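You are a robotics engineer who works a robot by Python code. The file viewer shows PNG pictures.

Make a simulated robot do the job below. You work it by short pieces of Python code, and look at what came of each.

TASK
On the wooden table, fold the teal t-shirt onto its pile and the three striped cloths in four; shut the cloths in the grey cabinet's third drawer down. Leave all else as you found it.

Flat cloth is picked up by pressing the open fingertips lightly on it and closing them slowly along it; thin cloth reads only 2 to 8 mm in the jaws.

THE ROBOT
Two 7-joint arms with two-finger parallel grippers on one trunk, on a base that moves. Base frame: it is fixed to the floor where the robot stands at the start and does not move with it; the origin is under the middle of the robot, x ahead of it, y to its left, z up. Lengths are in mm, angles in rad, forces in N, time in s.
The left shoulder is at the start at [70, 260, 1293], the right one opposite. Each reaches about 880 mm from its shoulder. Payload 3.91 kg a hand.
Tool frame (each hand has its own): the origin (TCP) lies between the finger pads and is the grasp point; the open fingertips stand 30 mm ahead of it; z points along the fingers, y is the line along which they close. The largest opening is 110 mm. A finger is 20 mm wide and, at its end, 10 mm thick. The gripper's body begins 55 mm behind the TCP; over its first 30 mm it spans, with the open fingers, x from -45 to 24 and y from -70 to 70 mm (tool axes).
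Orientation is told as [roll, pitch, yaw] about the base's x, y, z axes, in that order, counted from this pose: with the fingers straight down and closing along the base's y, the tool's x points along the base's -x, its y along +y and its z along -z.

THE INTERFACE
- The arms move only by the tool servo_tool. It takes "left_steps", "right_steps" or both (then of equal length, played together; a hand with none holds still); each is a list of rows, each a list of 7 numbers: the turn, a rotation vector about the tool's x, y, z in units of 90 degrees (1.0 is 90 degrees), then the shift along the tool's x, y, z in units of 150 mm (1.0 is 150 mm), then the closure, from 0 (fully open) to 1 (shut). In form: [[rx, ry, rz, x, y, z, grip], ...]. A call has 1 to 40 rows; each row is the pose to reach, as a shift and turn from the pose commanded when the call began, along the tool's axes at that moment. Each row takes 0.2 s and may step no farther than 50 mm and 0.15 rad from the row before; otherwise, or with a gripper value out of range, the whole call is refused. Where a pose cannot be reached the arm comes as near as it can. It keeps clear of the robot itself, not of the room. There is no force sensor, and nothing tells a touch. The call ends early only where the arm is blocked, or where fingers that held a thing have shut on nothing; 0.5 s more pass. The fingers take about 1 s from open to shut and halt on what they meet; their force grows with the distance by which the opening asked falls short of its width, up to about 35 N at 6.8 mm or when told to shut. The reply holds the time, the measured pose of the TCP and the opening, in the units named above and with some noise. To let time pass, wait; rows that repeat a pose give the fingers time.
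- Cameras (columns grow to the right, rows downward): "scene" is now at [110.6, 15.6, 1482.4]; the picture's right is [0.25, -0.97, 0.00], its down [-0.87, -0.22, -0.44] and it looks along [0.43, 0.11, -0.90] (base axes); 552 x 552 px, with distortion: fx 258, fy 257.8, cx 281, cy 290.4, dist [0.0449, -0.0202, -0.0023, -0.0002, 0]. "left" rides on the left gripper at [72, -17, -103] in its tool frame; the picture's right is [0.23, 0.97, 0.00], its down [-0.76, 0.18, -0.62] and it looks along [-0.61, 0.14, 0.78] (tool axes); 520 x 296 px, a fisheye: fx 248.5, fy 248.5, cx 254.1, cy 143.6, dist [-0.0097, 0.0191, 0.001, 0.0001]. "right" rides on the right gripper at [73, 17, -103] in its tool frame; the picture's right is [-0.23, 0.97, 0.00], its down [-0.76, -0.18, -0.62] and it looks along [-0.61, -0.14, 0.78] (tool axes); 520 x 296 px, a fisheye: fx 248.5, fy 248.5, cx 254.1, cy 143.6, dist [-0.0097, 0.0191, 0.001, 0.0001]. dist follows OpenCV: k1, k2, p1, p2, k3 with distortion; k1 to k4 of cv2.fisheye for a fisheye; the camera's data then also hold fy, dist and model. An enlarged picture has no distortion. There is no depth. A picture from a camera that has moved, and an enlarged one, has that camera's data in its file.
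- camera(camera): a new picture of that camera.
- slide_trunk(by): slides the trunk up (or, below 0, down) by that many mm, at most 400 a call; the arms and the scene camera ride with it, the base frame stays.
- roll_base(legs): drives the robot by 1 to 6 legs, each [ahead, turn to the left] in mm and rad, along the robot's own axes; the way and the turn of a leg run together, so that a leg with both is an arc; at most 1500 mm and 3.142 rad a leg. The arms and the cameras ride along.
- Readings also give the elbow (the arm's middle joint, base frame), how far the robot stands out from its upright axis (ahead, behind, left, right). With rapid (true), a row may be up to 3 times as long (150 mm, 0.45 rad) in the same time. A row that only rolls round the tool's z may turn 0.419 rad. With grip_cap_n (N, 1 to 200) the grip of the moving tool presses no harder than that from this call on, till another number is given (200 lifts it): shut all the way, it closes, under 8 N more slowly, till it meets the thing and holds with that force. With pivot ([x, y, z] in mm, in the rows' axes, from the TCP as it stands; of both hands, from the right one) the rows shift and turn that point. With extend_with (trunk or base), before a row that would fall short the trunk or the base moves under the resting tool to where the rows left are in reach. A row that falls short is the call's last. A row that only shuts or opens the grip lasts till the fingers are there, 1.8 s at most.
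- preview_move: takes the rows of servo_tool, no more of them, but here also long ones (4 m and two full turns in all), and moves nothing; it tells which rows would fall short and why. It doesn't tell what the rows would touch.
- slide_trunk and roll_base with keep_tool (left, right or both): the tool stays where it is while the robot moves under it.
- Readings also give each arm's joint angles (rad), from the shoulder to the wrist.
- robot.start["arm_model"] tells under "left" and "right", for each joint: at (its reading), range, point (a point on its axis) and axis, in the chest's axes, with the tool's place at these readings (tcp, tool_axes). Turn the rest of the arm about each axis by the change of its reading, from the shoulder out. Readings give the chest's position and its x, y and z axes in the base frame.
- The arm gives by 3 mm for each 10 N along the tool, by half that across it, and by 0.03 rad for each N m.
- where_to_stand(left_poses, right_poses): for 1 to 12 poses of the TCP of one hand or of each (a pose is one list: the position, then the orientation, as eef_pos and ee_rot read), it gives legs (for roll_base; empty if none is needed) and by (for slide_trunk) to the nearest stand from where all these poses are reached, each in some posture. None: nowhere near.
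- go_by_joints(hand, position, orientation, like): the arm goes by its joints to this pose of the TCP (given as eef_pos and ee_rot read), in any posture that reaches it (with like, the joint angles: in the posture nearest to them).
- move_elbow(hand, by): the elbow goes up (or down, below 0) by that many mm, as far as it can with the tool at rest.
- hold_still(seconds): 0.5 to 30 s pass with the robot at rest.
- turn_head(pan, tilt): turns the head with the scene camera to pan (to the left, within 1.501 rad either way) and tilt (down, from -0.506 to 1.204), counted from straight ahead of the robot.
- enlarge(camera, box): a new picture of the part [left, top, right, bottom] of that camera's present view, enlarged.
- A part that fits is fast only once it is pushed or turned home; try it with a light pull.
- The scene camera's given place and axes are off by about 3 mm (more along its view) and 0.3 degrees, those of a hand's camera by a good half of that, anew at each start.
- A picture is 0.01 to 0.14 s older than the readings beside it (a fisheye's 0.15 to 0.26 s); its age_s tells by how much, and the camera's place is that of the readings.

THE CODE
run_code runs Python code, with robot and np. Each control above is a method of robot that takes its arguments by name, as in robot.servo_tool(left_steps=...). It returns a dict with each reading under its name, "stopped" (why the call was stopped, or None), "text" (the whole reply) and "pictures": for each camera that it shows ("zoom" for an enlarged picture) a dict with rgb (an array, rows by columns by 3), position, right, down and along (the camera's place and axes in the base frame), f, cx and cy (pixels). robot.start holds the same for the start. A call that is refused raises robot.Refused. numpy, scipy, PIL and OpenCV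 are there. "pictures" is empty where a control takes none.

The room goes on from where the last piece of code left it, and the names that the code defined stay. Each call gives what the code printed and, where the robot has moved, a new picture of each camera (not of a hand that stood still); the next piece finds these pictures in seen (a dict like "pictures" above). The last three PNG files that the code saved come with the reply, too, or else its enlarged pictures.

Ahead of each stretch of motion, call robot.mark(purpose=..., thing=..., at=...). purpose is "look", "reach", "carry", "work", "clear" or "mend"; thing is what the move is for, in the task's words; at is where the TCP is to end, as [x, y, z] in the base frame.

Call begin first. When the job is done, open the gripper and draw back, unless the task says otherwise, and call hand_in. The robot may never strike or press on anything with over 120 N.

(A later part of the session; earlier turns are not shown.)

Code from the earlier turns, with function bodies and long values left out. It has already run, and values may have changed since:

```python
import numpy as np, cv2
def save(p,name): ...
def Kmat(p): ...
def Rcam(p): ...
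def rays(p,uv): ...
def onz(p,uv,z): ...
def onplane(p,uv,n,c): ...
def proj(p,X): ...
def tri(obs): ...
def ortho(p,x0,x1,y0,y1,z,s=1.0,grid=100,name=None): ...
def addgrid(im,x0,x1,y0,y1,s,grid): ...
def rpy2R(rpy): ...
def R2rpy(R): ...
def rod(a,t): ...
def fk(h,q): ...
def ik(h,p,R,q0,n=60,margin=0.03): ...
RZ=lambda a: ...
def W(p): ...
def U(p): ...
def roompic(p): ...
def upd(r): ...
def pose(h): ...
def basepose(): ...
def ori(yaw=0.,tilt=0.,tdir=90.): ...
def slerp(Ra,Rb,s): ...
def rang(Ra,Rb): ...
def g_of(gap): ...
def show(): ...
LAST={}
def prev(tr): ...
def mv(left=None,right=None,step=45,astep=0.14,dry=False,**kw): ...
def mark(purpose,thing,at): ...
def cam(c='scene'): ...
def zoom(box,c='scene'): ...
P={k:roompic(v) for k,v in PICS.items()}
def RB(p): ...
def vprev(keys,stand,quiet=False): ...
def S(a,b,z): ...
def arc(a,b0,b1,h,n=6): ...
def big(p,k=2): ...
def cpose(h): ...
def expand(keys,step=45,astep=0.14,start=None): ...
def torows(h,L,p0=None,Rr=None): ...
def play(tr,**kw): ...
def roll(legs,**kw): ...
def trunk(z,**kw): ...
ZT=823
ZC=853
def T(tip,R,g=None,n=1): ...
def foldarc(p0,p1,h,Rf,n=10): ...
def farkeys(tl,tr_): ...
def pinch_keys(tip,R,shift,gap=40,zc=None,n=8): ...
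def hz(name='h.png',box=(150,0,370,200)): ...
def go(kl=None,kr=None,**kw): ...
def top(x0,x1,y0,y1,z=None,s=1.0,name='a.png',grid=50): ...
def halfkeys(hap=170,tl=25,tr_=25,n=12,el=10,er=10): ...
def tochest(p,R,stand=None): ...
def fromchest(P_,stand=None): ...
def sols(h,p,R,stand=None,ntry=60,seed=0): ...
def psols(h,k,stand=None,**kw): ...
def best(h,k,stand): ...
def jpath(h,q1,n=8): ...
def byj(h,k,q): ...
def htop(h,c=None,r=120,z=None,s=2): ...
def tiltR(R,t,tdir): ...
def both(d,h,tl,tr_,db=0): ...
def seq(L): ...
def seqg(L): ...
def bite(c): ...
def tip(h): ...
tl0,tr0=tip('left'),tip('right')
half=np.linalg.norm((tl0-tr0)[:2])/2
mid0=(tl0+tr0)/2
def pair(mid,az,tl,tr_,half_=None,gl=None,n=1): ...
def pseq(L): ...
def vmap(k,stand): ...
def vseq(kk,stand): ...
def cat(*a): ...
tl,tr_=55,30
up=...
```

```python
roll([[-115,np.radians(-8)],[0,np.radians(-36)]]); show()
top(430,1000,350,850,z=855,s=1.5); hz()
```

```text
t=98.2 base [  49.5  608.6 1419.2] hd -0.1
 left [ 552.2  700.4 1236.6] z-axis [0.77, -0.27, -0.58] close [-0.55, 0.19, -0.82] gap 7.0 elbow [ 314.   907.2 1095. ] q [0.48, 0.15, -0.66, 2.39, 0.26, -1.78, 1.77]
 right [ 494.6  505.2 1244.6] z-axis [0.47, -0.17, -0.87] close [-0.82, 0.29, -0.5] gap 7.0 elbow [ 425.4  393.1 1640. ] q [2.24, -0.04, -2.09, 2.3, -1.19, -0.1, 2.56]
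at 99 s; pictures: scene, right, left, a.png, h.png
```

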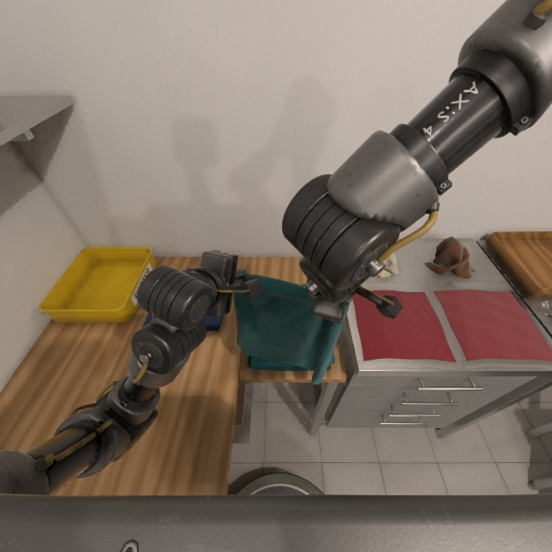

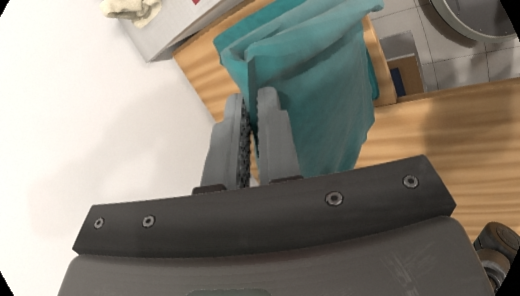

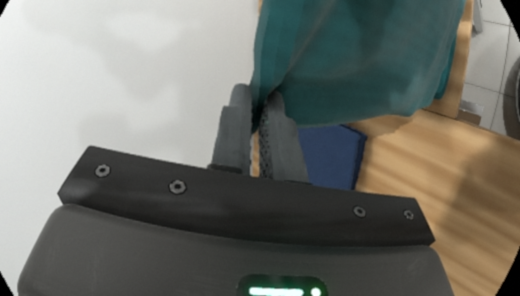

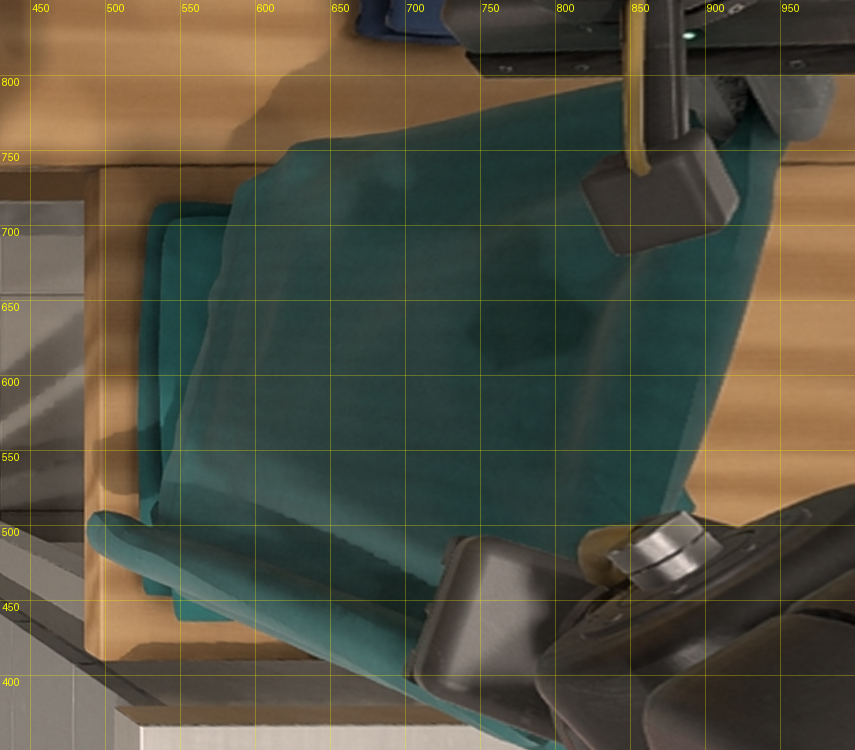

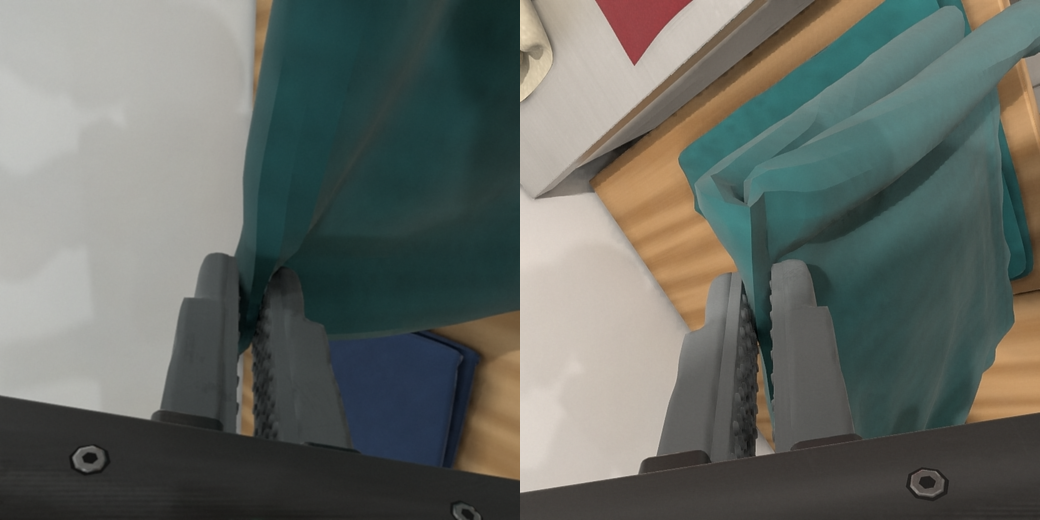

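```python
pl1=[([720,585,1232],-6,55,33),([890,576,1228],0,57,38)]
for te in ((50,50),(50,40),(45,30)):
    pl2=[([868,576,1180],0,55,38),([720,576,1025],0,50,te[1]),([600,576,905],0,te[0],te[1]),([545,576,878],0,te[0],te[1])]
    mv(*pseq(pl1+pl2),dry=True)
```

```text
22 rows: every row is in reach
22 rows: every row is in reach
22 rows: every row is in reach
at 101 s; pictures: scene
```

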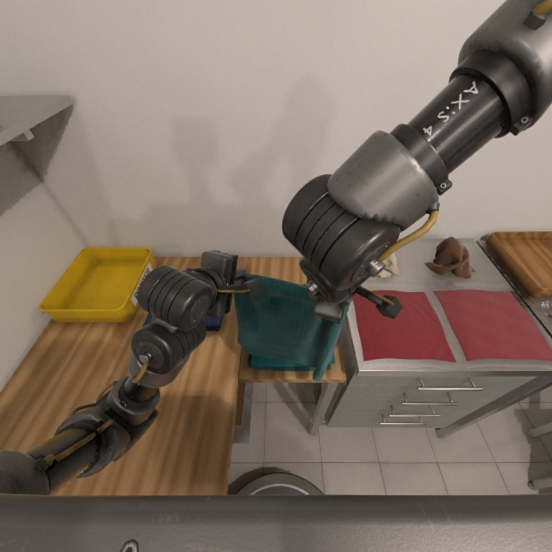

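```python
go(*pseq(pl1),step=32,astep=0.1); show()
z=zoom([200,220,370,390]); save(z,'a.png'); P['za']=z; P['ra']=cam('right'); P['la']=cam('left')
```

```text
["left joints allow a turn about the tool's z of: [6.283, -1.222]", "right joints allow a turn about the tool's z of: [5.585, -4.189]"]
t=103.8 base [  49.2  609.3 1419.4] hd -0.1
 left [ 864.2  677.3 1244.5] z-axis [0.84, -0.0, -0.55] close [-0.55, -0.0, -0.84] gap 7.0 elbow [ 448.6  812.2 1239. ] q [1.0, -0.11, -0.53, 1.09, 0.22, -1.14, 1.91]
 right [ 870.8  475.3 1252.2] z-axis [0.62, 0.0, -0.79] close [-0.79, 0.0, -0.62] gap 7.0 elbow [ 491.7  377.3 1486. ] q [1.8, -0.01, -2.2, 0.7, -0.83, 0.13, 0.91]
at 104 s; pictures: scene, right, left, a.png
```

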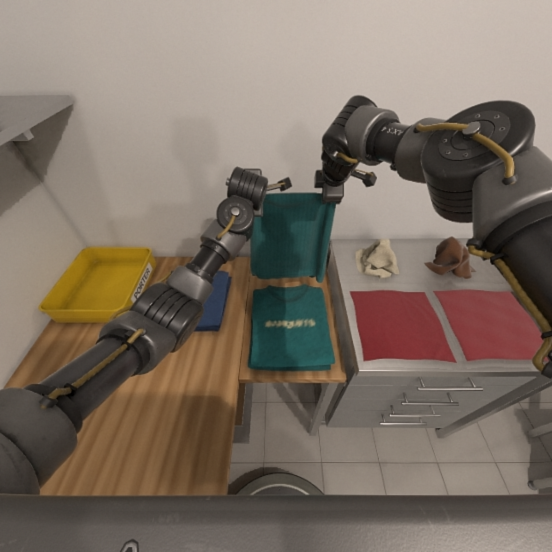

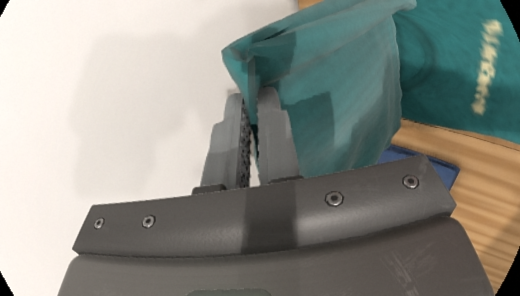

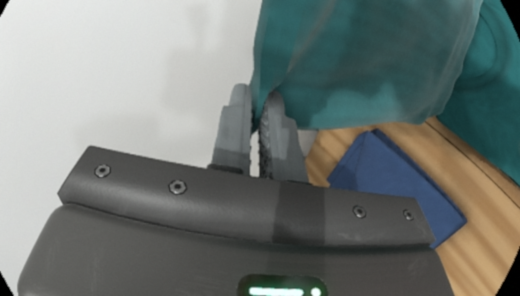

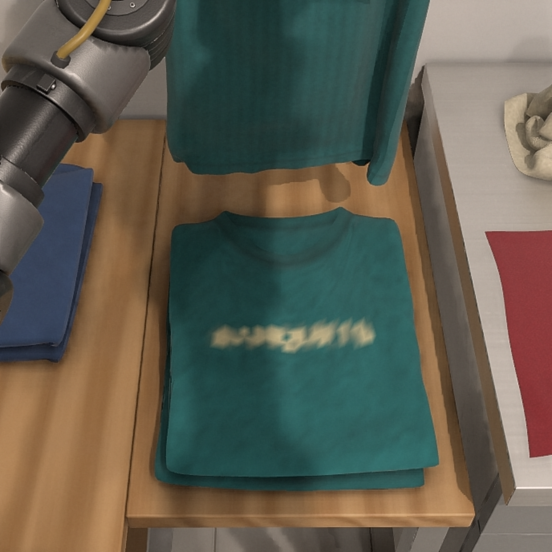

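```python
print(onplane(P['za'],[(280,172),(172,160),(378,184)],[1,0,0],885))
print(onz(P['za'],[(170,472),(438,464),(175,226),(398,222),(225,211),(341,208)],852))
print(onz(P['za'],[(157,482),(424,485)],836))
print(tri([(P['za'],(341,208)),(P['z5'],(485,432)),(P['z3'],(410,341))]),tri([(P['za'],(438,464)),(P['z3'],(213,437))]))
```

```text
[[885.  587.3 924.1]
 [885.  713.6 944.1]
 [885.  469.  903.5]]
[[541.8 699.3 852. ]
 [549.6 435.6 852. ]
 [863.6 716.  852. ]
 [869.5 440.4 852. ]
 [888.5 655.  852. ]
 [893.3 509.4 852. ]]
[[538.8 713.3 836. ]
 [535.1 449.  836. ]]
(array([893.5, 510.4, 845.5]), [4.5, 3.7, 2.3]) (array([544.2, 437.5, 853.5]), [4.3, 4.3])
at 104 s; pictures: none, as the robot has not moved
```

```python
pl2=[([884,574,1195],0,56,38),([852,574,1150],0,55,38),([720,574,1020],0,50,45),([610,574,912],0,50,50),([556,574,882],0,50,50)]
mark('carry','teal t-shirt',[535,675,900])
go(*pseq(pl2),step=28,astep=0.1); show()
top(430,1000,350,850,z=865,s=1.5); hz()
```

```text
["left joints allow a turn about the tool's z of: [6.283, -1.571]", "right joints allow a turn about the tool's z of: [4.712, -4.712]"]
t=108.9 base [  49.8  609.6 1419. ] hd -0.1
 left [533.  675.5 901.3] z-axis [0.77, -0.0, -0.64] close [-0.64, 0.0, -0.77] gap 7.0 elbow [ 245.5  916.2 1064. ] q [0.32, 0.2, -1.36, 1.56, 1.03, -0.98, 1.96]
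 right [533.5 473.8 901.4] z-axis [0.76, -0.0, -0.64] close [-0.64, 0.0, -0.76] gap 7.0 elbow [ 460.4  293.7 1263. ] q [1.2, 0.2, -2.44, 1.73, -0.31, -1.34, 1.15]
at 109 s; pictures: scene, right, left, a.png, h.png
```

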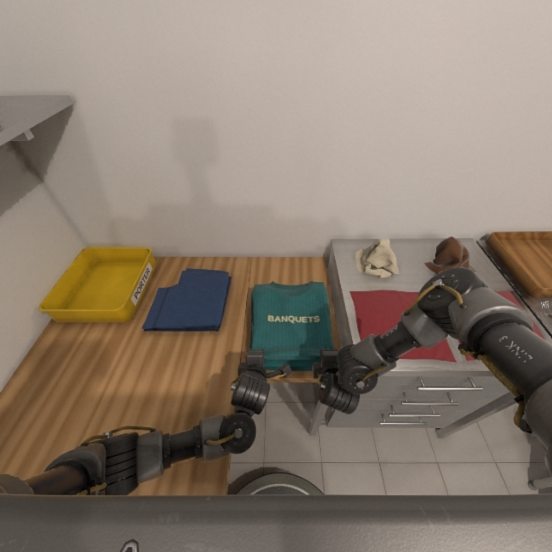

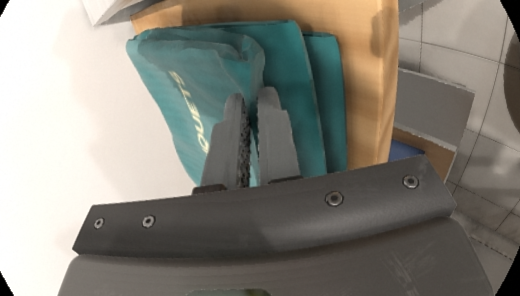

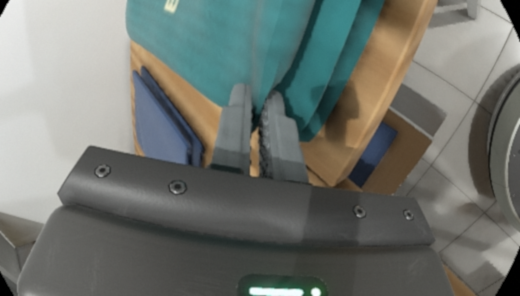

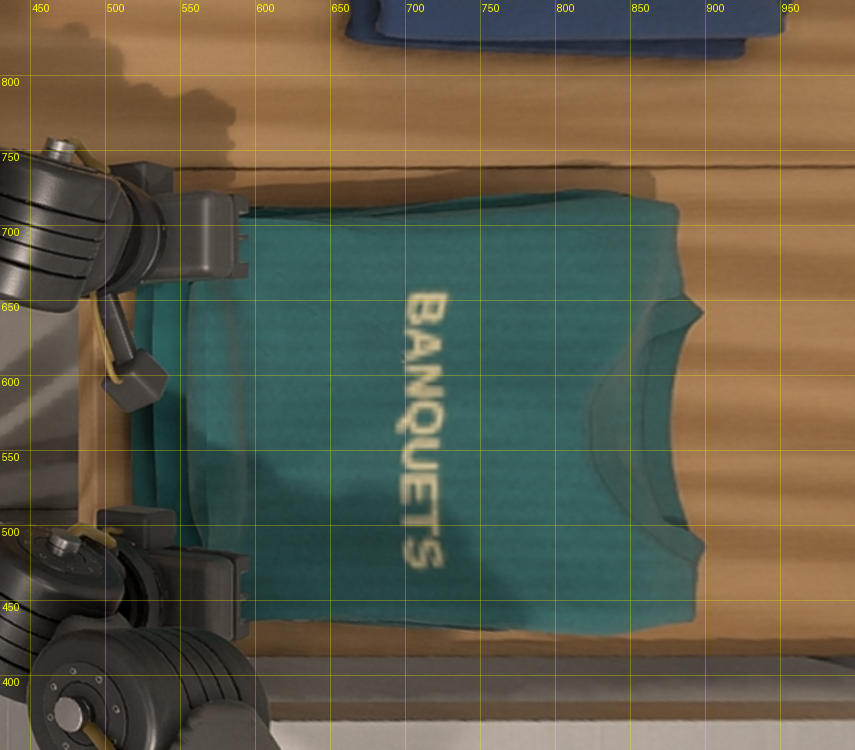

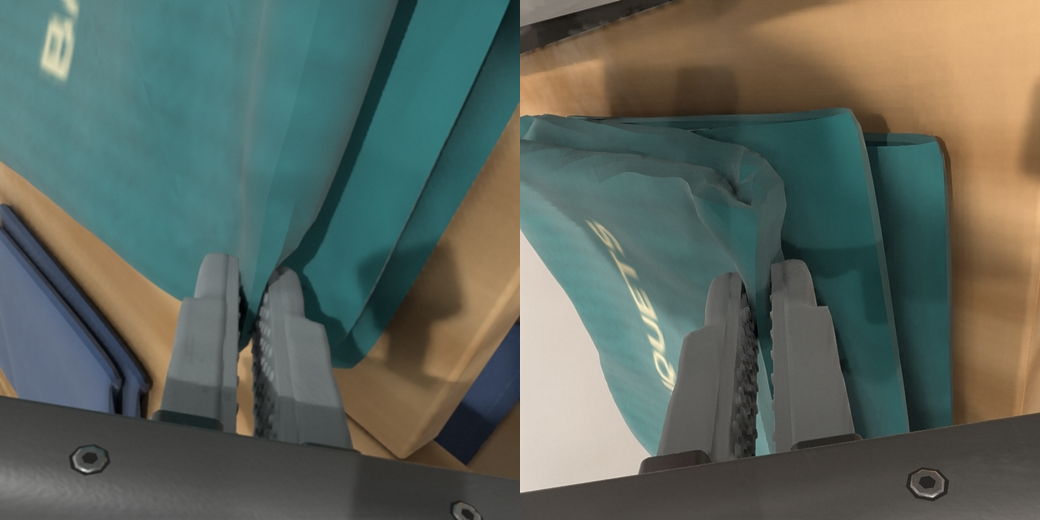

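```python
go(*pseq([([545,577,874],0,50,50,None,None,2)]))
mark('clear','teal t-shirt',[440,675,950])
go(*pseq([([552,577,882],0,50,50,None,g_of(30),3),([505,577,882],0,50,50,None,g_of(30),2),([440,577,940],0,45,45,150,g_of(40),2)])); show()
top(430,1000,350,850,z=865,s=1.5); save(LAST['top'],'b.png')
```

```text
["left joints allow a turn about the tool's z of: [6.283, -1.571]", "right joints allow a turn about the tool's z of: [4.712, -4.887]"]
["left joints allow a turn about the tool's z of: [4.014, -1.92]", "right joints allow a turn about the tool's z of: [2.094, -4.189]"]
t=112.5 base [  48.6  608.5 1418.3] hd -0.1
 left [417.9 726.7 961.5] z-axis [0.71, -0.0, -0.71] close [-0.71, -0.0, -0.71] gap 39.9 elbow [ 103.8  899.5 1040. ] q [-0.08, 0.15, -1.07, 2.1, 1.46, -0.9, 1.06]
 right [418.3 427.2 961.5] z-axis [0.71, -0.0, -0.71] close [-0.71, 0.0, -0.71] gap 39.9 elbow [ 418.3  195.9 1242. ] q [1.09, 0.48, -2.24, 2.2, -0.48, -1.65, 1.07]
at 113 s; pictures: scene, right, left, a.png, b.png
```

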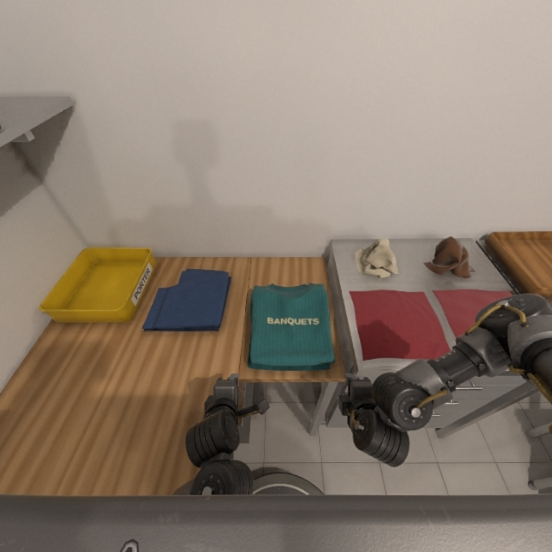

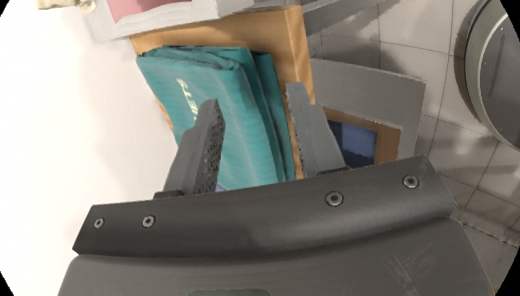

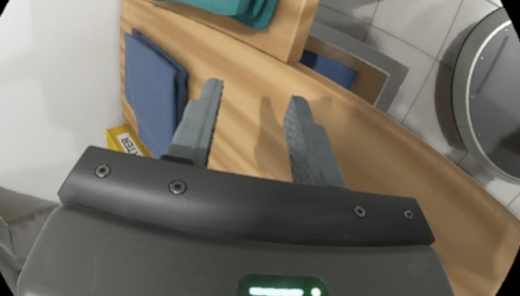

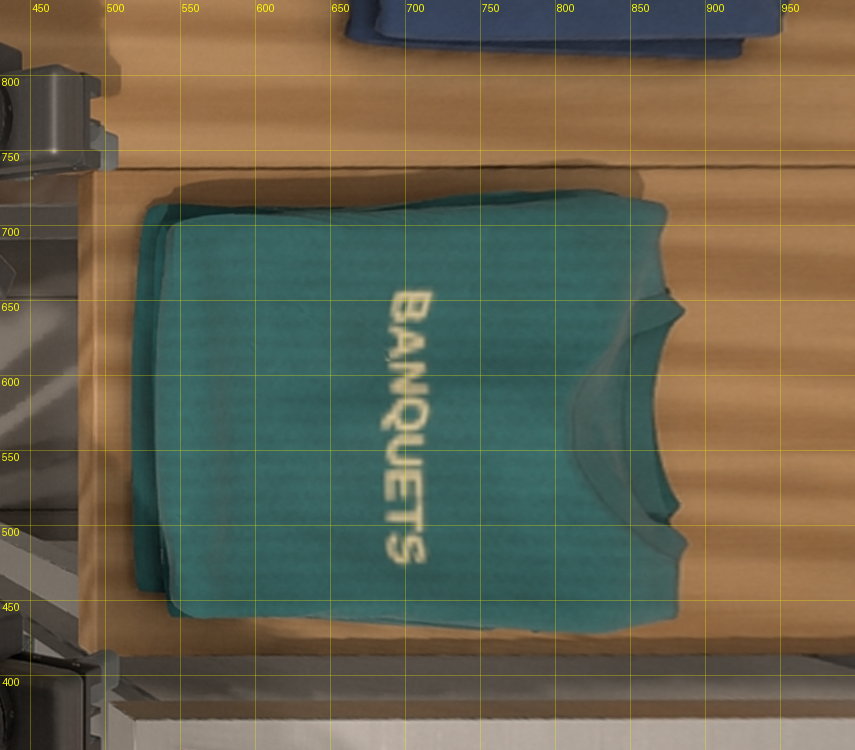

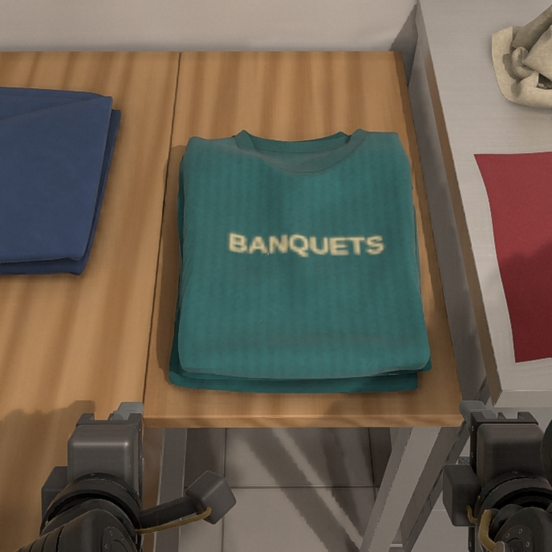

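```python
P['cab']=cam(); P['cabz']=zoom([320,350,500,470+60])
mark('reach','striped cloths',[-120,930,960])
roll([[-75,np.radians(90)]]); show()
P['s9']=cam()
top(-470,-70,740,1480,z=ZT+10,s=1.3); save(LAST['top'],'b.png'); save(P['cabz'],'c.png')
```

```text
t=116.9 base [   1.9  562.3 1418.4] hd 90.2
 left [-118.5  930.4  961.2] z-axis [-0.0, 0.71, -0.71] close [0.01, -0.71, -0.71] gap 39.9 elbow [-288.8  614.2 1040. ] q [-0.08, 0.15, -1.07, 2.1, 1.46, -0.9, 1.06]
 right [181.4 932.8 961.1] z-axis [-0.0, 0.71, -0.71] close [0.0, -0.71, -0.71] gap 39.9 elbow [ 412.5  932.1 1241. ] q [1.09, 0.48, -2.24, 2.2, -0.48, -1.65, 1.07]
at 117 s; pictures: scene, right, left, a.png, b.png, c.png
```

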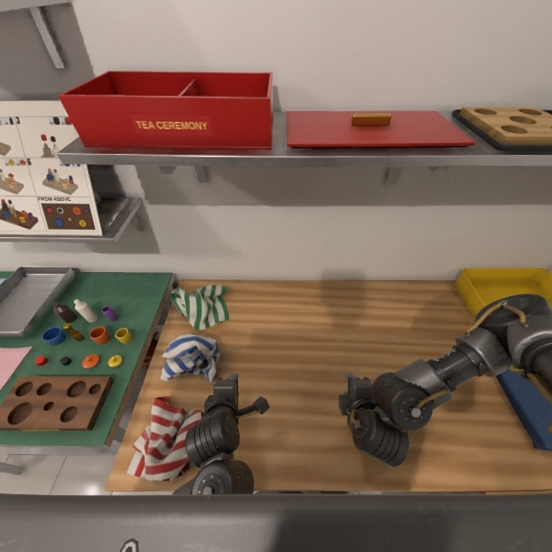

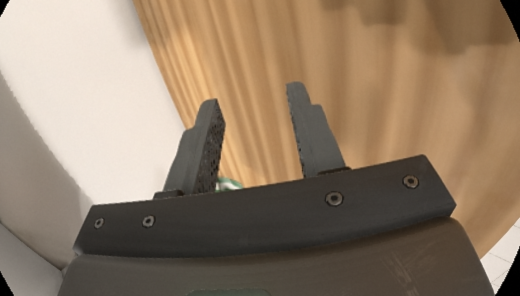

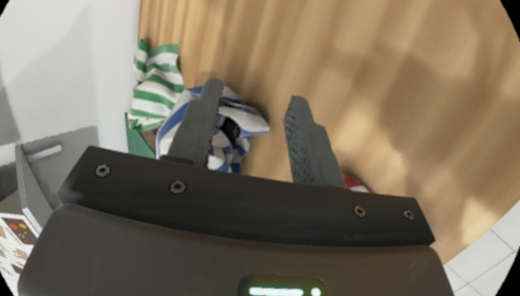

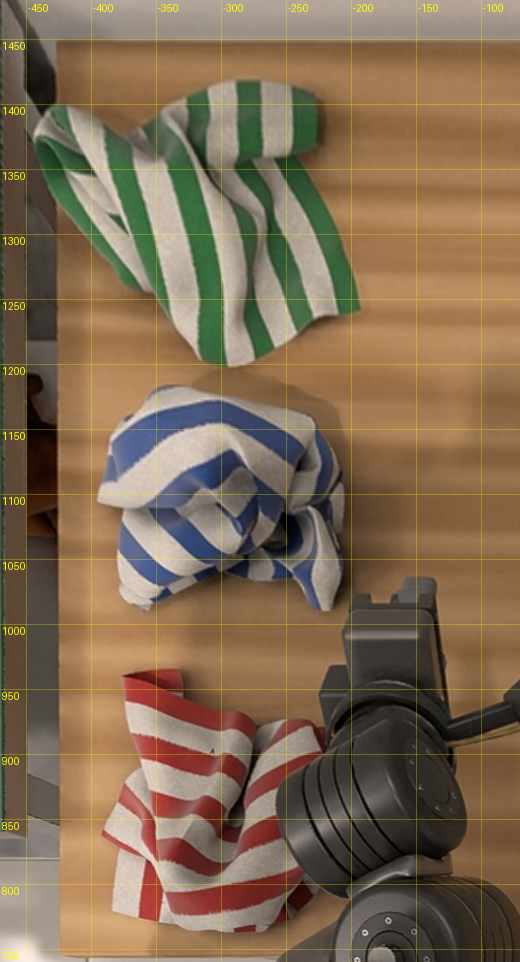

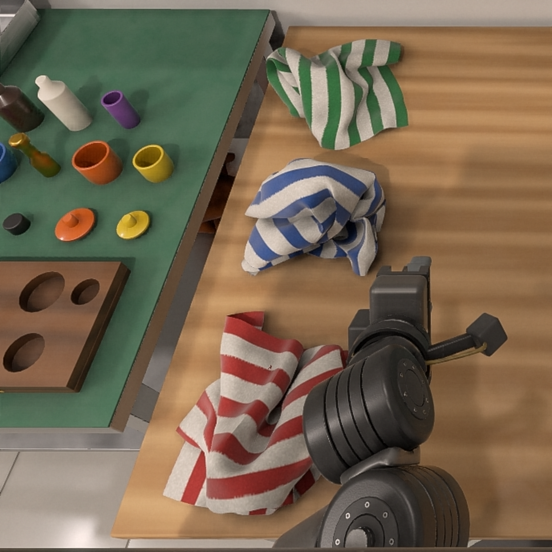

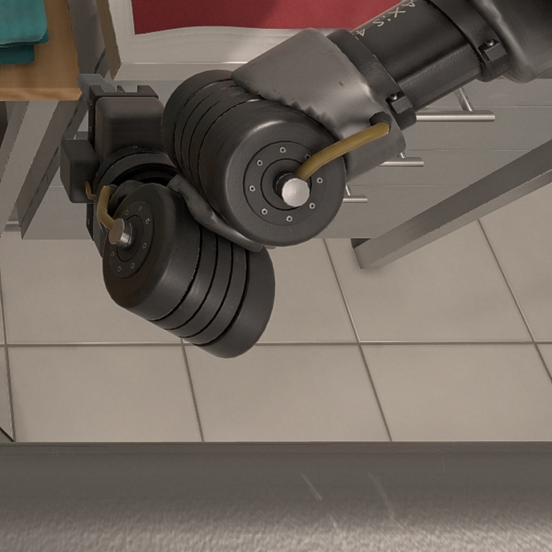

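```python
P['zr']=zoom([118,390,212,484]); P['zb']=zoom([145,312,237,404]); P['zg']=zoom([155,262,247,354])
save(np.hstack([P['zr']['rgb'],cv2.resize(P['z6']['rgb'][290:510,110:350],(602,552),interpolation=cv2.INTER_CUBIC)]),'a.png')
save(np.hstack([P['zb']['rgb'],cv2.resize(P['z6']['rgb'][120:320,180:390],(580,552),interpolation=cv2.INTER_CUBIC)]),'b.png')
save(P['zg'],'c.png')
```

```text
at 117 s; pictures: a.png, b.png, c.png
```

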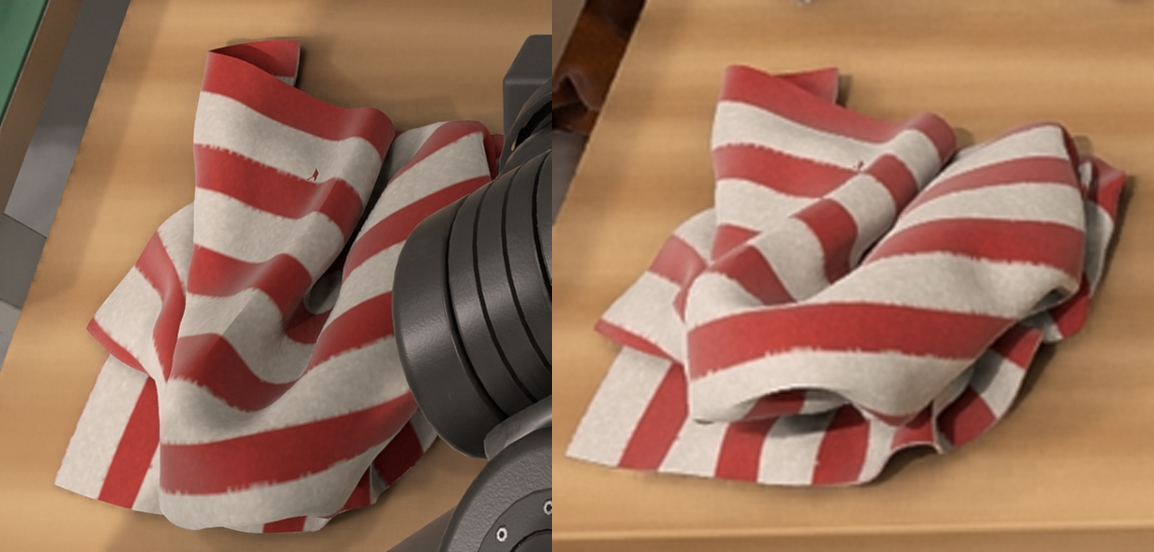

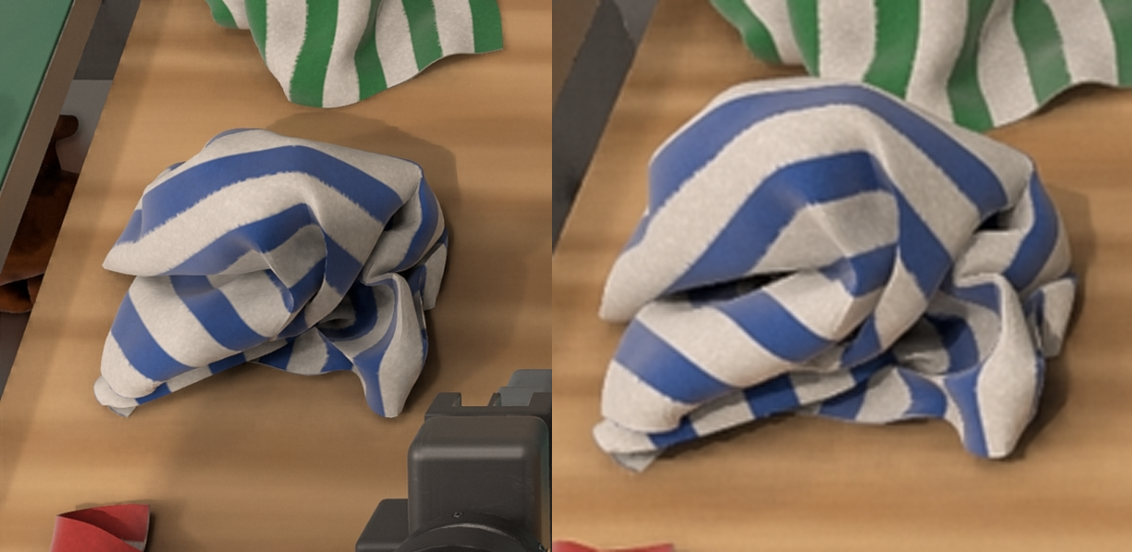

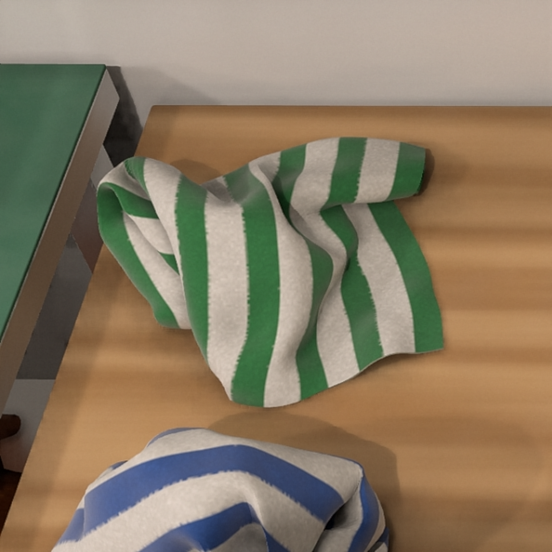

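```python
print(onz(P['zr'],[(55,484),(100,499),(135,512),(118,345),(300,41)],ZT+1))
print(onz(P['z6'],[(116,471),(341,360),(337,385),(318,345)],ZT+1))
kl=[T([-250,870,ZT+150],ori(90,25,90),g_of(30)),T([-368,800,ZT+65],ori(80,8,90))]
mv(kl,None,dry=True)
```

```text
[[-387.4  780.2  824. ]
 [-366.   775.   824. ]
 [-349.3  770.4  824. ]
 [-379.1  832.3  824. ]
 [-334.9  967.6  824. ]]
[[-388.8  782.1  824. ]
 [-204.1  913.5  824. ]
 [-202.   880.8  824. ]
 [-231.6  934.5  824. ]]
8 rows: left hand would fall short: row 2, 3, 4, 5, 6, 7, 8 (row 2: the arm would meet the robot's body; short by 5.0 mm and 0.017 rad; another posture of the arm reaches the last pose; with extend_with the robot looks for a place from which the rows are in reach)
at 117 s; pictures: scene
```

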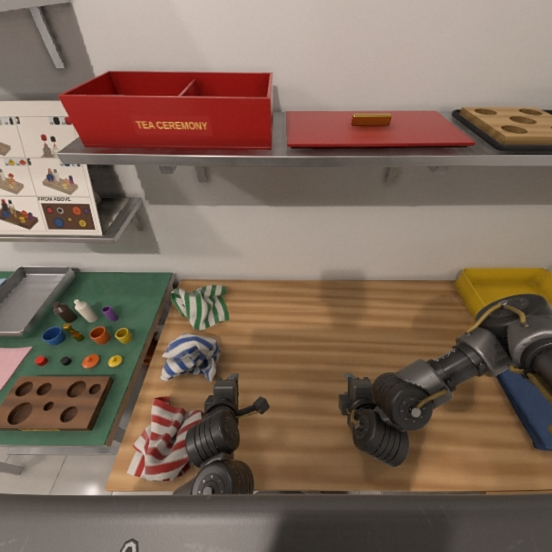

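```python
show()
print('L hover'); SL=psols('left',T([-370,800,ZT+60],ori(80,5,90)))
print('L down'); psols('left',T([-370,800,ZT],ori(80)))
print('R down'); psols('right',T([-222,900,ZT],ori(-5,15,90)))
print('R down b'); psols('right',T([-222,900,ZT],ori(85,20,175)))
print('R down c'); psols('right',T([-222,900,ZT],ori(-95,20,175)));
```

```text
t=116.9 base [   1.9  562.3 1418.4] hd 90.2
 left [-118.5  930.4  961.2] z-axis [-0.0, 0.71, -0.71] close [0.01, -0.71, -0.71] gap 39.9 elbow [-288.8  614.2 1040. ] q [-0.08, 0.15, -1.07, 2.1, 1.46, -0.9, 1.06]
 right [181.4 932.8 961.1] z-axis [-0.0, 0.71, -0.71] close [0.0, -0.71, -0.71] gap 39.9 elbow [ 412.5  932.1 1241. ] q [1.09, 0.48, -2.24, 2.2, -0.48, -1.65, 1.07]
L hover
   left [-0.22, -0.37, 0.8, 2.22, -0.15, -1.74, 0.68] elbow chest [  12.5  143.4 -356.6] room [-141.6  574.3 1061.8]
   left [1.02, -0.22, 2.11, 2.2, 1.44, -0.89, -2.27] elbow chest [ 381.8  204.1 -209. ] room [-203.4  943.3 1209.4]
   left [-0.36, -0.18, 0.47, 2.22, 0.3, -1.75, 0.6] elbow chest [ -36.7  205.1 -360.1] room [-203.1  524.9 1058.3]
   left [1.03, -0.21, 2.12, 2.2, 1.42, -0.89, -2.27] elbow chest [ 383.9  206.2 -206.4] room [-205.5  945.4 1212. ]
   left [-0.39, -0.11, 0.37, 2.22, 0.45, -1.75, 0.57] elbow chest [ -47.7  230.2 -359.6] room [-228.2  513.8 1058.8]
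   left [1.14, -0.13, 2.3, 2.2, 1.23, -0.87, -2.29] elbow chest [ 405.4  234.9 -175.8] room [-234.3  966.9 1242.6]
   left [-0.42, -0.01, 0.25, 2.21, 0.63, -1.75, 0.54] elbow chest [ -56.5  262.5 -357.9] room [-260.5  504.9 1060.5]
   left [1.27, 0.02, 2.52, 2.21, 0.97, -0.85, -2.33] elbow chest [ 423.5  286.4 -135.7] room [-286.   984.8 1282.7]
   left [-0.43, 0.19, 0.0, 2.21, 1.01, -1.77, 0.49] elbow chest [ -58.4  332.1 -349.9] room [-330.   502.7 1068.5]
   left [-0.41, 0.34, -0.18, 2.2, 1.27, -1.79, 0.45] elbow chest [ -46.1  381.7 -340.3] room [-379.7  514.9 1078.1]
   left [-0.16, 0.93, -0.39, 2.2, -1.44, -0.89, -2.71] elbow chest [  60.9  556.3 -237.2] room [-554.6  621.4 1181.2]
   left [-0.04, 1.04, -0.63, 2.2, -1.26, -0.87, -2.69] elbow chest [  86.   576.7 -208.8] room [-575.1  646.4 1209.6]
   left [1.17, 1.07, -2.37, 2.22, -0.49, -0.82, -2.58] elbow chest [246.  581.8 -98.1] room [-580.7  806.4 1320.3]
   left [0.31, 1.16, -1.17, 2.21, -0.99, -0.85, -2.65] elbow chest [ 135.9  596.  -164.1] room [-594.6  696.2 1254.3]
L down
   left [0.83, -0.37, 1.91, 1.95, 1.24, -0.86, -1.73] elbow chest [ 330.9  149.9 -252.6] room [-149.1  892.7 1165.8]
   left [0.08, -0.37, 1.33, 1.93, -1.44, -1.73, 1.49] elbow chest [ 105.4  152.7 -362.3] room [-151.2  667.2 1056.1]
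   left [0.87, -0.35, 1.98, 1.95, 1.19, -0.85, -1.75] elbow chest [ 341.1  155.6 -244.2] room [-154.8  902.8 1174.2]
   left [-0.06, -0.35, 1.1, 1.96, -1.08, -1.68, 1.34] elbow chest [  60.9  156.8 -365.1] room [-155.1  622.6 1053.3]
   left [0.91, -0.33, 2.04, 1.96, 1.15, -0.83, -1.77] elbow chest [ 350.7  162.1 -235.8] room [-161.3  912.4 1182.6]
   left [-0.17, -0.32, 0.91, 1.99, -0.73, -1.65, 1.18] elbow chest [  26.7  165.1 -364.9] room [-163.4  588.4 1053.5]
   left [-0.27, -0.25, 0.69, 2.0, -0.29, -1.64, 0.95] elbow chest [  -6.3  183.7 -363.9] room [-181.9  555.3 1054.5]
   left [-0.35, -0.11, 0.36, 2.0, 0.42, -1.64, 0.6] elbow chest [ -33.1  231.2 -364.2] room [-229.2  528.4 1054.2]
   left [1.16, -0.11, 2.49, 1.98, 0.78, -0.73, -1.94] elbow chest [ 406.8  238.4 -173.6] room [-237.9  968.3 1244.8]
   left [-0.36, -0.08, 0.3, 2.0, 0.54, -1.64, 0.54] elbow chest [ -34.3  241.  -364.5] room [-239.   527.2 1053.9]
   left [1.18, -0.08, 2.53, 1.99, 0.74, -0.72, -1.96] elbow chest [ 410.1  248.  -168.1] room [-247.5  971.5 1250.3]
   left [-0.36, -0.01, 0.2, 1.98, 0.77, -1.66, 0.43] elbow chest [ -34.1  261.4 -365. ] room [-259.4  527.3 1053.4]
   left [-0.34, 0.11, 0.02, 1.96, 1.16, -1.69, 0.25] elbow chest [ -26.1  301.7 -364.9] room [-299.8  535.2 1053.5]
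   left [-0.31, 0.21, -0.12, 1.93, 1.44, -1.73, 0.14] elbow chest [ -14.5  335.  -362.4] room [-333.1  546.7 1056. ]
   left [-0.07, 0.91, -0.6, 1.95, -1.2, -0.85, -2.91] elbow chest [  79.4  549.  -246.1] room [-547.3  639.9 1172.3]
   left [1.11, 0.92, -2.42, 2.0, -0.43, -0.67, -2.54] elbow chest [ 279.3  549.  -129.7] room [-548.   839.7 1288.7]
   left [-0.03, 0.94, -0.66, 1.96, -1.17, -0.84, -2.9] elbow chest [  86.5  553.8 -240. ] room [-552.2  647.  1178.4]
   left [0.3, 1.06, -1.2, 1.97, -0.93, -0.77, -2.79] elbow chest [ 143.   575.5 -198.2] room [-574.1  703.3 1220.2]
R down
R down b
   right [0.89, -0.37, -1.93, 0.98, -0.76, -0.4, 1.29] elbow chest [ 329.9  -96.  -222.6] room [  96.7  892.5 1195.8]
   right [0.2, -0.37, -0.82, 1.08, -0.26, -1.19, -0.36] elbow chest [ 157.7 -101.8 -333.6] room [ 103.1  720.3 1084.8]
   right [0.75, -0.32, -1.64, 0.96, -0.82, -0.59, 1.01] elbow chest [ 306.2 -111.8 -257.4] room [ 112.7  868.8 1161. ]
   right [0.3, -0.33, -0.92, 1.04, -0.51, -1.12, -0.02] elbow chest [ 190.4 -114.3 -329.1] room [ 115.5  753.  1089.3]
   right [0.71, -0.31, -1.56, 0.95, -0.83, -0.65, 0.93] elbow chest [ 298.4 -114.8 -266. ] room [ 115.7  861.1 1152.4]
   right [0.35, -0.32, -0.98, 1.02, -0.6, -1.08, 0.14] elbow chest [ 207.1 -118.4 -324.3] room [ 119.6  769.8 1094.1]
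   right [0.63, -0.3, -1.4, 0.96, -0.82, -0.76, 0.76] elbow chest [ 280.4 -119.4 -282.8] room [ 120.4  843.1 1135.6]
   right [0.38, -0.31, -1.02, 1.01, -0.65, -1.04, 0.22] elbow chest [ 216.5 -119.9 -320.8] room [ 121.1  779.2 1097.6]
   right [0.61, -0.3, -1.37, 0.96, -0.82, -0.78, 0.73] elbow chest [ 276.7 -120.2 -285.9] room [ 121.1  839.4 1132.5]
   right [0.43, -0.3, -1.08, 0.99, -0.71, -1.0, 0.34] elbow chest [ 230.  -121.3 -315. ] room [ 122.5  792.6 1103.4]
   right [0.56, -0.3, -1.29, 0.97, -0.8, -0.85, 0.63] elbow chest [ 264.2 -121.7 -295.2] room [ 122.7  826.9 1123.2]
R down c
   right [0.9, -0.37, -1.93, 0.98, -0.76, -0.39, -1.85] elbow chest [ 330.   -96.  -222.4] room [  96.8  892.6 1196. ]
   right [0.2, -0.37, -0.82, 1.08, -0.27, -1.18, 2.78] elbow chest [ 157.9 -101.8 -333.6] room [ 103.1  720.5 1084.8]
   right [0.83, -0.35, -1.81, 0.97, -0.79, -0.48, -1.97] elbow chest [ 321.  -103.6 -237.8] room [ 104.4  883.6 1180.6]
   right [0.22, -0.36, -0.84, 1.07, -0.34, -1.17, 2.88] elbow chest [ 166.8 -106.  -333.1] room [ 107.3  729.4 1085.3]
   right [0.79, -0.33, -1.72, 0.96, -0.81, -0.54, -2.05] elbow chest [ 313.7 -108.2 -248.2] room [ 109.1  876.3 1170.2]
   right [0.24, -0.35, -0.86, 1.06, -0.39, -1.16, 2.95] elbow chest [ 172.4 -108.3 -332.4] room [ 109.6  735.1 1086. ]
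   right [0.77, -0.33, -1.68, 0.96, -0.82, -0.56, -2.09] elbow chest [ 310.5 -110.  -252.3] room [ 110.9  873.1 1166.1]
   right [0.36, -0.31, -1.0, 1.02, -0.62, -1.06, -2.97] elbow chest [ 210.6 -118.8 -323. ] room [ 119.9  773.3 1095.4]
   right [0.57, -0.3, -1.31, 0.96, -0.81, -0.83, -2.49] elbow chest [ 267.4 -121.2 -292.8] room [ 122.2  830.1 1125.6]
at 117 s; pictures: none, as the robot has not moved
```

```python
tp=LAST['top']
print('green table corner',tri([(P['z6'],(52,402)),(P['z1'],(46,375)),(tp,(111,427))]))
print('green table far corner',tri([(P['z6'],(219,27)),(P['z1'],(177,72)),(tp,(270,10))]))
print('block corner',tri([(P['z6'],(53,255)),(P['z1'],(35,252)),(tp,(124,262))]))
print('corner2',tri([(P['z6'],(341,360)),(P['z1'],(328,302))]))
print('blue top',tri([(P['z6'],(303,175)),(P['zb'],(305,174)),(P['z1'],(277,156))]))
print('red top',tri([(P['z6'],(165,417)),(P['zr'],(160,443)),(P['z1'],(165,360))]))
```

```text
green table corner (array([-449.3,  835.6,  859.3]), [1.9, 1.3, 0.8])
green table far corner (array([-448.3, 1448.2,  871.5]), [0.5, 1.3, 1.7])
block corner (array([-492.5, 1002. ,  891.8]), [0.9, 1.1, 1.7])
corner2 (array([-200.5,  905.6,  833.4]), [0.4, 0.4])
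blue top (array([-261. , 1109.1,  905.9]), [3.0, 5.9, 4.5])
red top (array([-316.9,  786.5,  895.4]), [2.4, 0.9, 2.0])
at 117 s; pictures: none, as the robot has not moved
```

```python
mark('reach','red striped cloth',[-370,800,ZC])
roll([[0,np.radians(22)]]); show()
top(-450,-130,720,1020,z=ZT+3,s=2.2); save(LAST['top'],'b.png')
print('L hover'); SL=psols('left',T([-368,800,ZT+75],ori(-100,10,100)))
print('R hover'); SR=psols('right',T([-210,895,ZT+85],ori(130,15,130)))
```

```text
t=118.6 base [   3.   561.9 1418.4] hd 112.1
 left [-246.6  858.8  961.4] z-axis [-0.27, 0.66, -0.71] close [0.27, -0.65, -0.71] gap 39.9 elbow [-286.8  501.8 1040. ] q [-0.08, 0.15, -1.07, 2.1, 1.46, -0.9, 1.06]
 right [ 30.7 972.9 960.6] z-axis [-0.27, 0.65, -0.71] close [0.27, -0.66, -0.71] gap 39.9 elbow [ 244.3 1059.  1241. ] q [1.09, 0.48, -2.24, 2.2, -0.48, -1.65, 1.07]
L hover
   left [-0.09, -0.37, 0.54, 2.1, -0.81, -1.76, -1.95] elbow chest [  63.7  137.7 -359.2] room [-148.5  569.1 1059.2]
   left [-0.15, -0.28, 0.38, 2.11, -0.56, -1.75, -2.03] elbow chest [  43.3  166.3 -366.8] room [-167.3  539.3 1051.6]
   left [-0.21, -0.1, 0.11, 2.12, -0.1, -1.74, -2.17] elbow chest [  22.6  225.1 -375. ] room [-214.   498.  1043.4]
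   left [-0.21, 0.01, -0.05, 2.12, 0.19, -1.74, -2.26] elbow chest [  21.5  264.  -376.4] room [-249.6  482.3 1042. ]
   left [-0.17, 0.18, -0.29, 2.11, 0.59, -1.75, -2.38] elbow chest [  35.5  318.3 -373.5] room [-305.2  474.8 1044.9]
   left [-0.11, 0.29, -0.46, 2.1, 0.87, -1.77, -2.47] elbow chest [  55.6  353.8 -367.5] room [-345.6  480.  1050.9]
   left [1.23, 0.69, -2.11, 2.1, -0.89, -0.75, 0.67] elbow chest [ 354.3  481.8 -118.7] room [-576.8  708.5 1299.7]
   left [0.66, 0.75, -1.23, 2.07, -1.44, -0.85, 0.54] elbow chest [ 259.4  498.1 -227.1] room [-556.1  614.4 1191.3]
   left [0.97, 0.77, -1.71, 2.09, -1.14, -0.79, 0.61] elbow chest [ 309.9  501.3 -168.3] room [-578.1  660.  1250.1]
   left [0.79, 0.77, -1.43, 2.08, -1.31, -0.82, 0.57] elbow chest [ 280.1  502.7 -202.6] room [-568.2  631.9 1215.8]
R hover
   right [0.22, -0.28, -0.54, 1.52, -1.44, -1.76, 0.1] elbow chest [ 173.7 -139.6 -344.6] room [  66.9  775.5 1073.8]
   right [1.2, -0.2, -1.97, 1.57, -1.21, -0.63, 1.45] elbow chest [ 405.5 -158.2 -145.1] room [  -3.4  997.2 1273.3]
   right [0.21, -0.21, -0.65, 1.59, -1.08, -1.71, -0.14] elbow chest [ 170.2 -163.8 -353.2] room [  90.6  781.4 1065.2]
   right [1.13, -0.17, -1.88, 1.55, -1.29, -0.69, 1.4] elbow chest [ 398.9 -167.5 -165.2] room [   7.7  994.5 1253.2]
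   right [0.21, -0.2, -0.67, 1.6, -1.02, -1.71, -0.19] elbow chest [ 169.8 -167.7 -354.3] room [  94.3  782.4 1064.1]
   right [1.12, -0.16, -1.86, 1.55, -1.3, -0.7, 1.39] elbow chest [ 397.5 -168.9 -168.7] room [   9.6  993.8 1249.7]
   right [0.45, -0.13, -1.45, 1.52, 1.43, -1.76, -1.84] elbow chest [ 234.  -178.9 -332.5] room [  80.5  846.1 1085.9]
   right [1.01, -0.13, -1.7, 1.52, -1.42, -0.81, 1.31] elbow chest [ 381.3 -179.8 -201.8] room [  25.8  982.9 1216.6]
   right [0.21, -0.15, -0.77, 1.64, -0.72, -1.69, -0.4] elbow chest [ 168.5 -183.7 -358.5] room [ 109.7  787.2 1059.9]
   right [0.36, -0.08, -1.29, 1.62, 0.91, -1.7, -1.47] elbow chest [ 208.2 -199.7 -348.3] room [ 109.5  830.1 1070.1]
   right [0.23, -0.09, -0.93, 1.68, -0.21, -1.67, -0.74] elbow chest [ 172.9 -202.5 -360.8] room [ 125.4  798.5 1057.6]
at 119 s; pictures: scene, right, left, a.png, b.png
```

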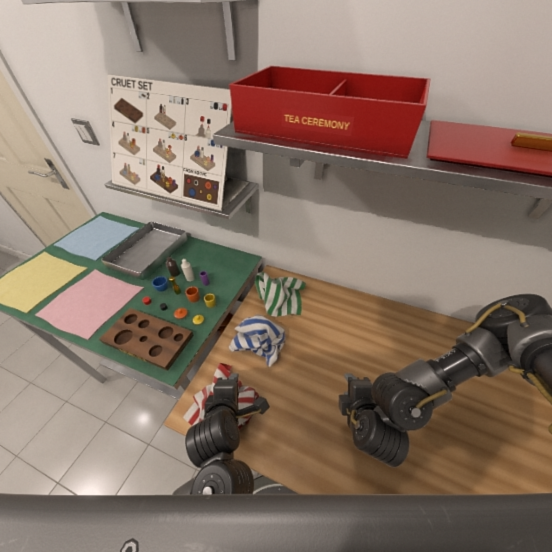

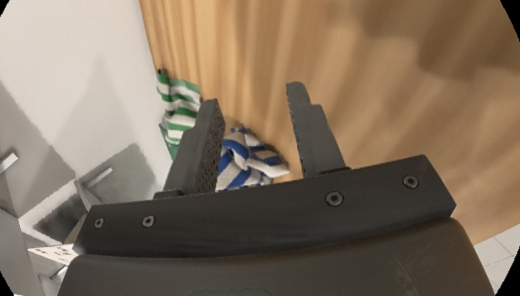

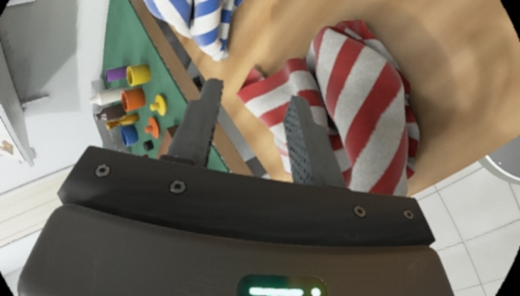

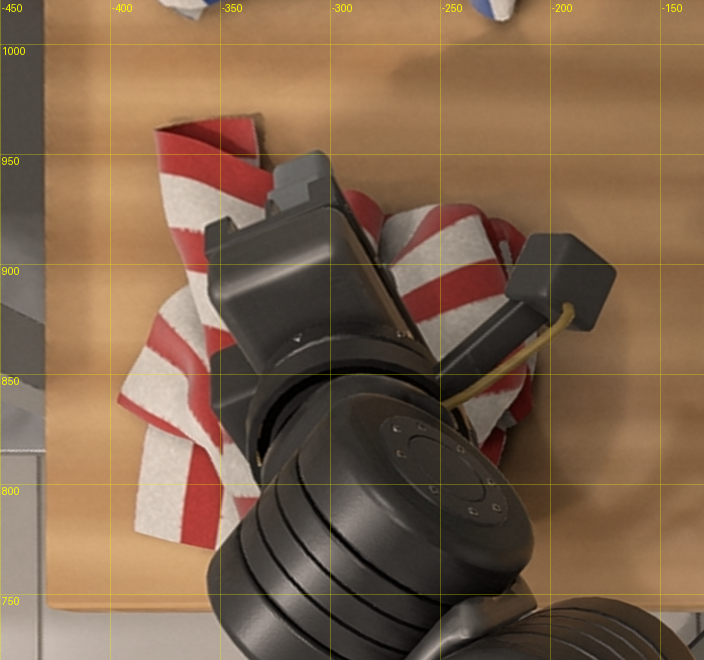

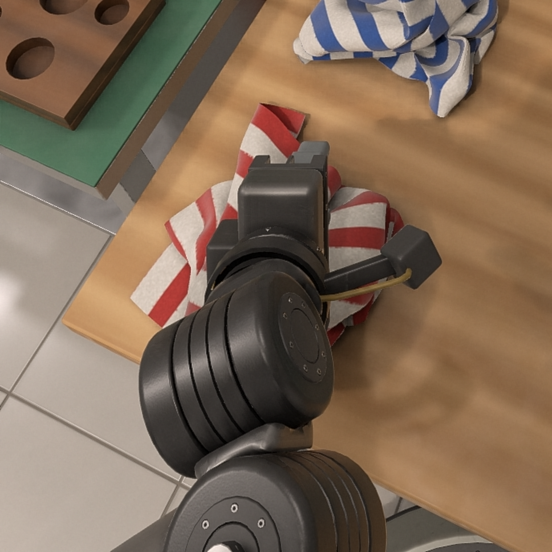

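```python
P['lr']=zoom([290,0,440,150],'left'); save(P['lr'],'a.png')
P['lr2']=zoom([315,5,405,95],'left'); save(P['lr2'],'b.png')
print(proj(P['lr2'],[[-200.5,905.6,833.4],[-204,913,824]]), P['lr2']['position'])
save(cv2.resize(P['z6']['rgb'][320:470,250:370],None,fx=5,fy=5,interpolation=cv2.INTER_CUBIC),'c.png')
```

```text
[[185.9 155. ]
 [167.4 148.1]] [-156.   828.7 1046.6]
at 119 s; pictures: a.png, b.png, c.png
```

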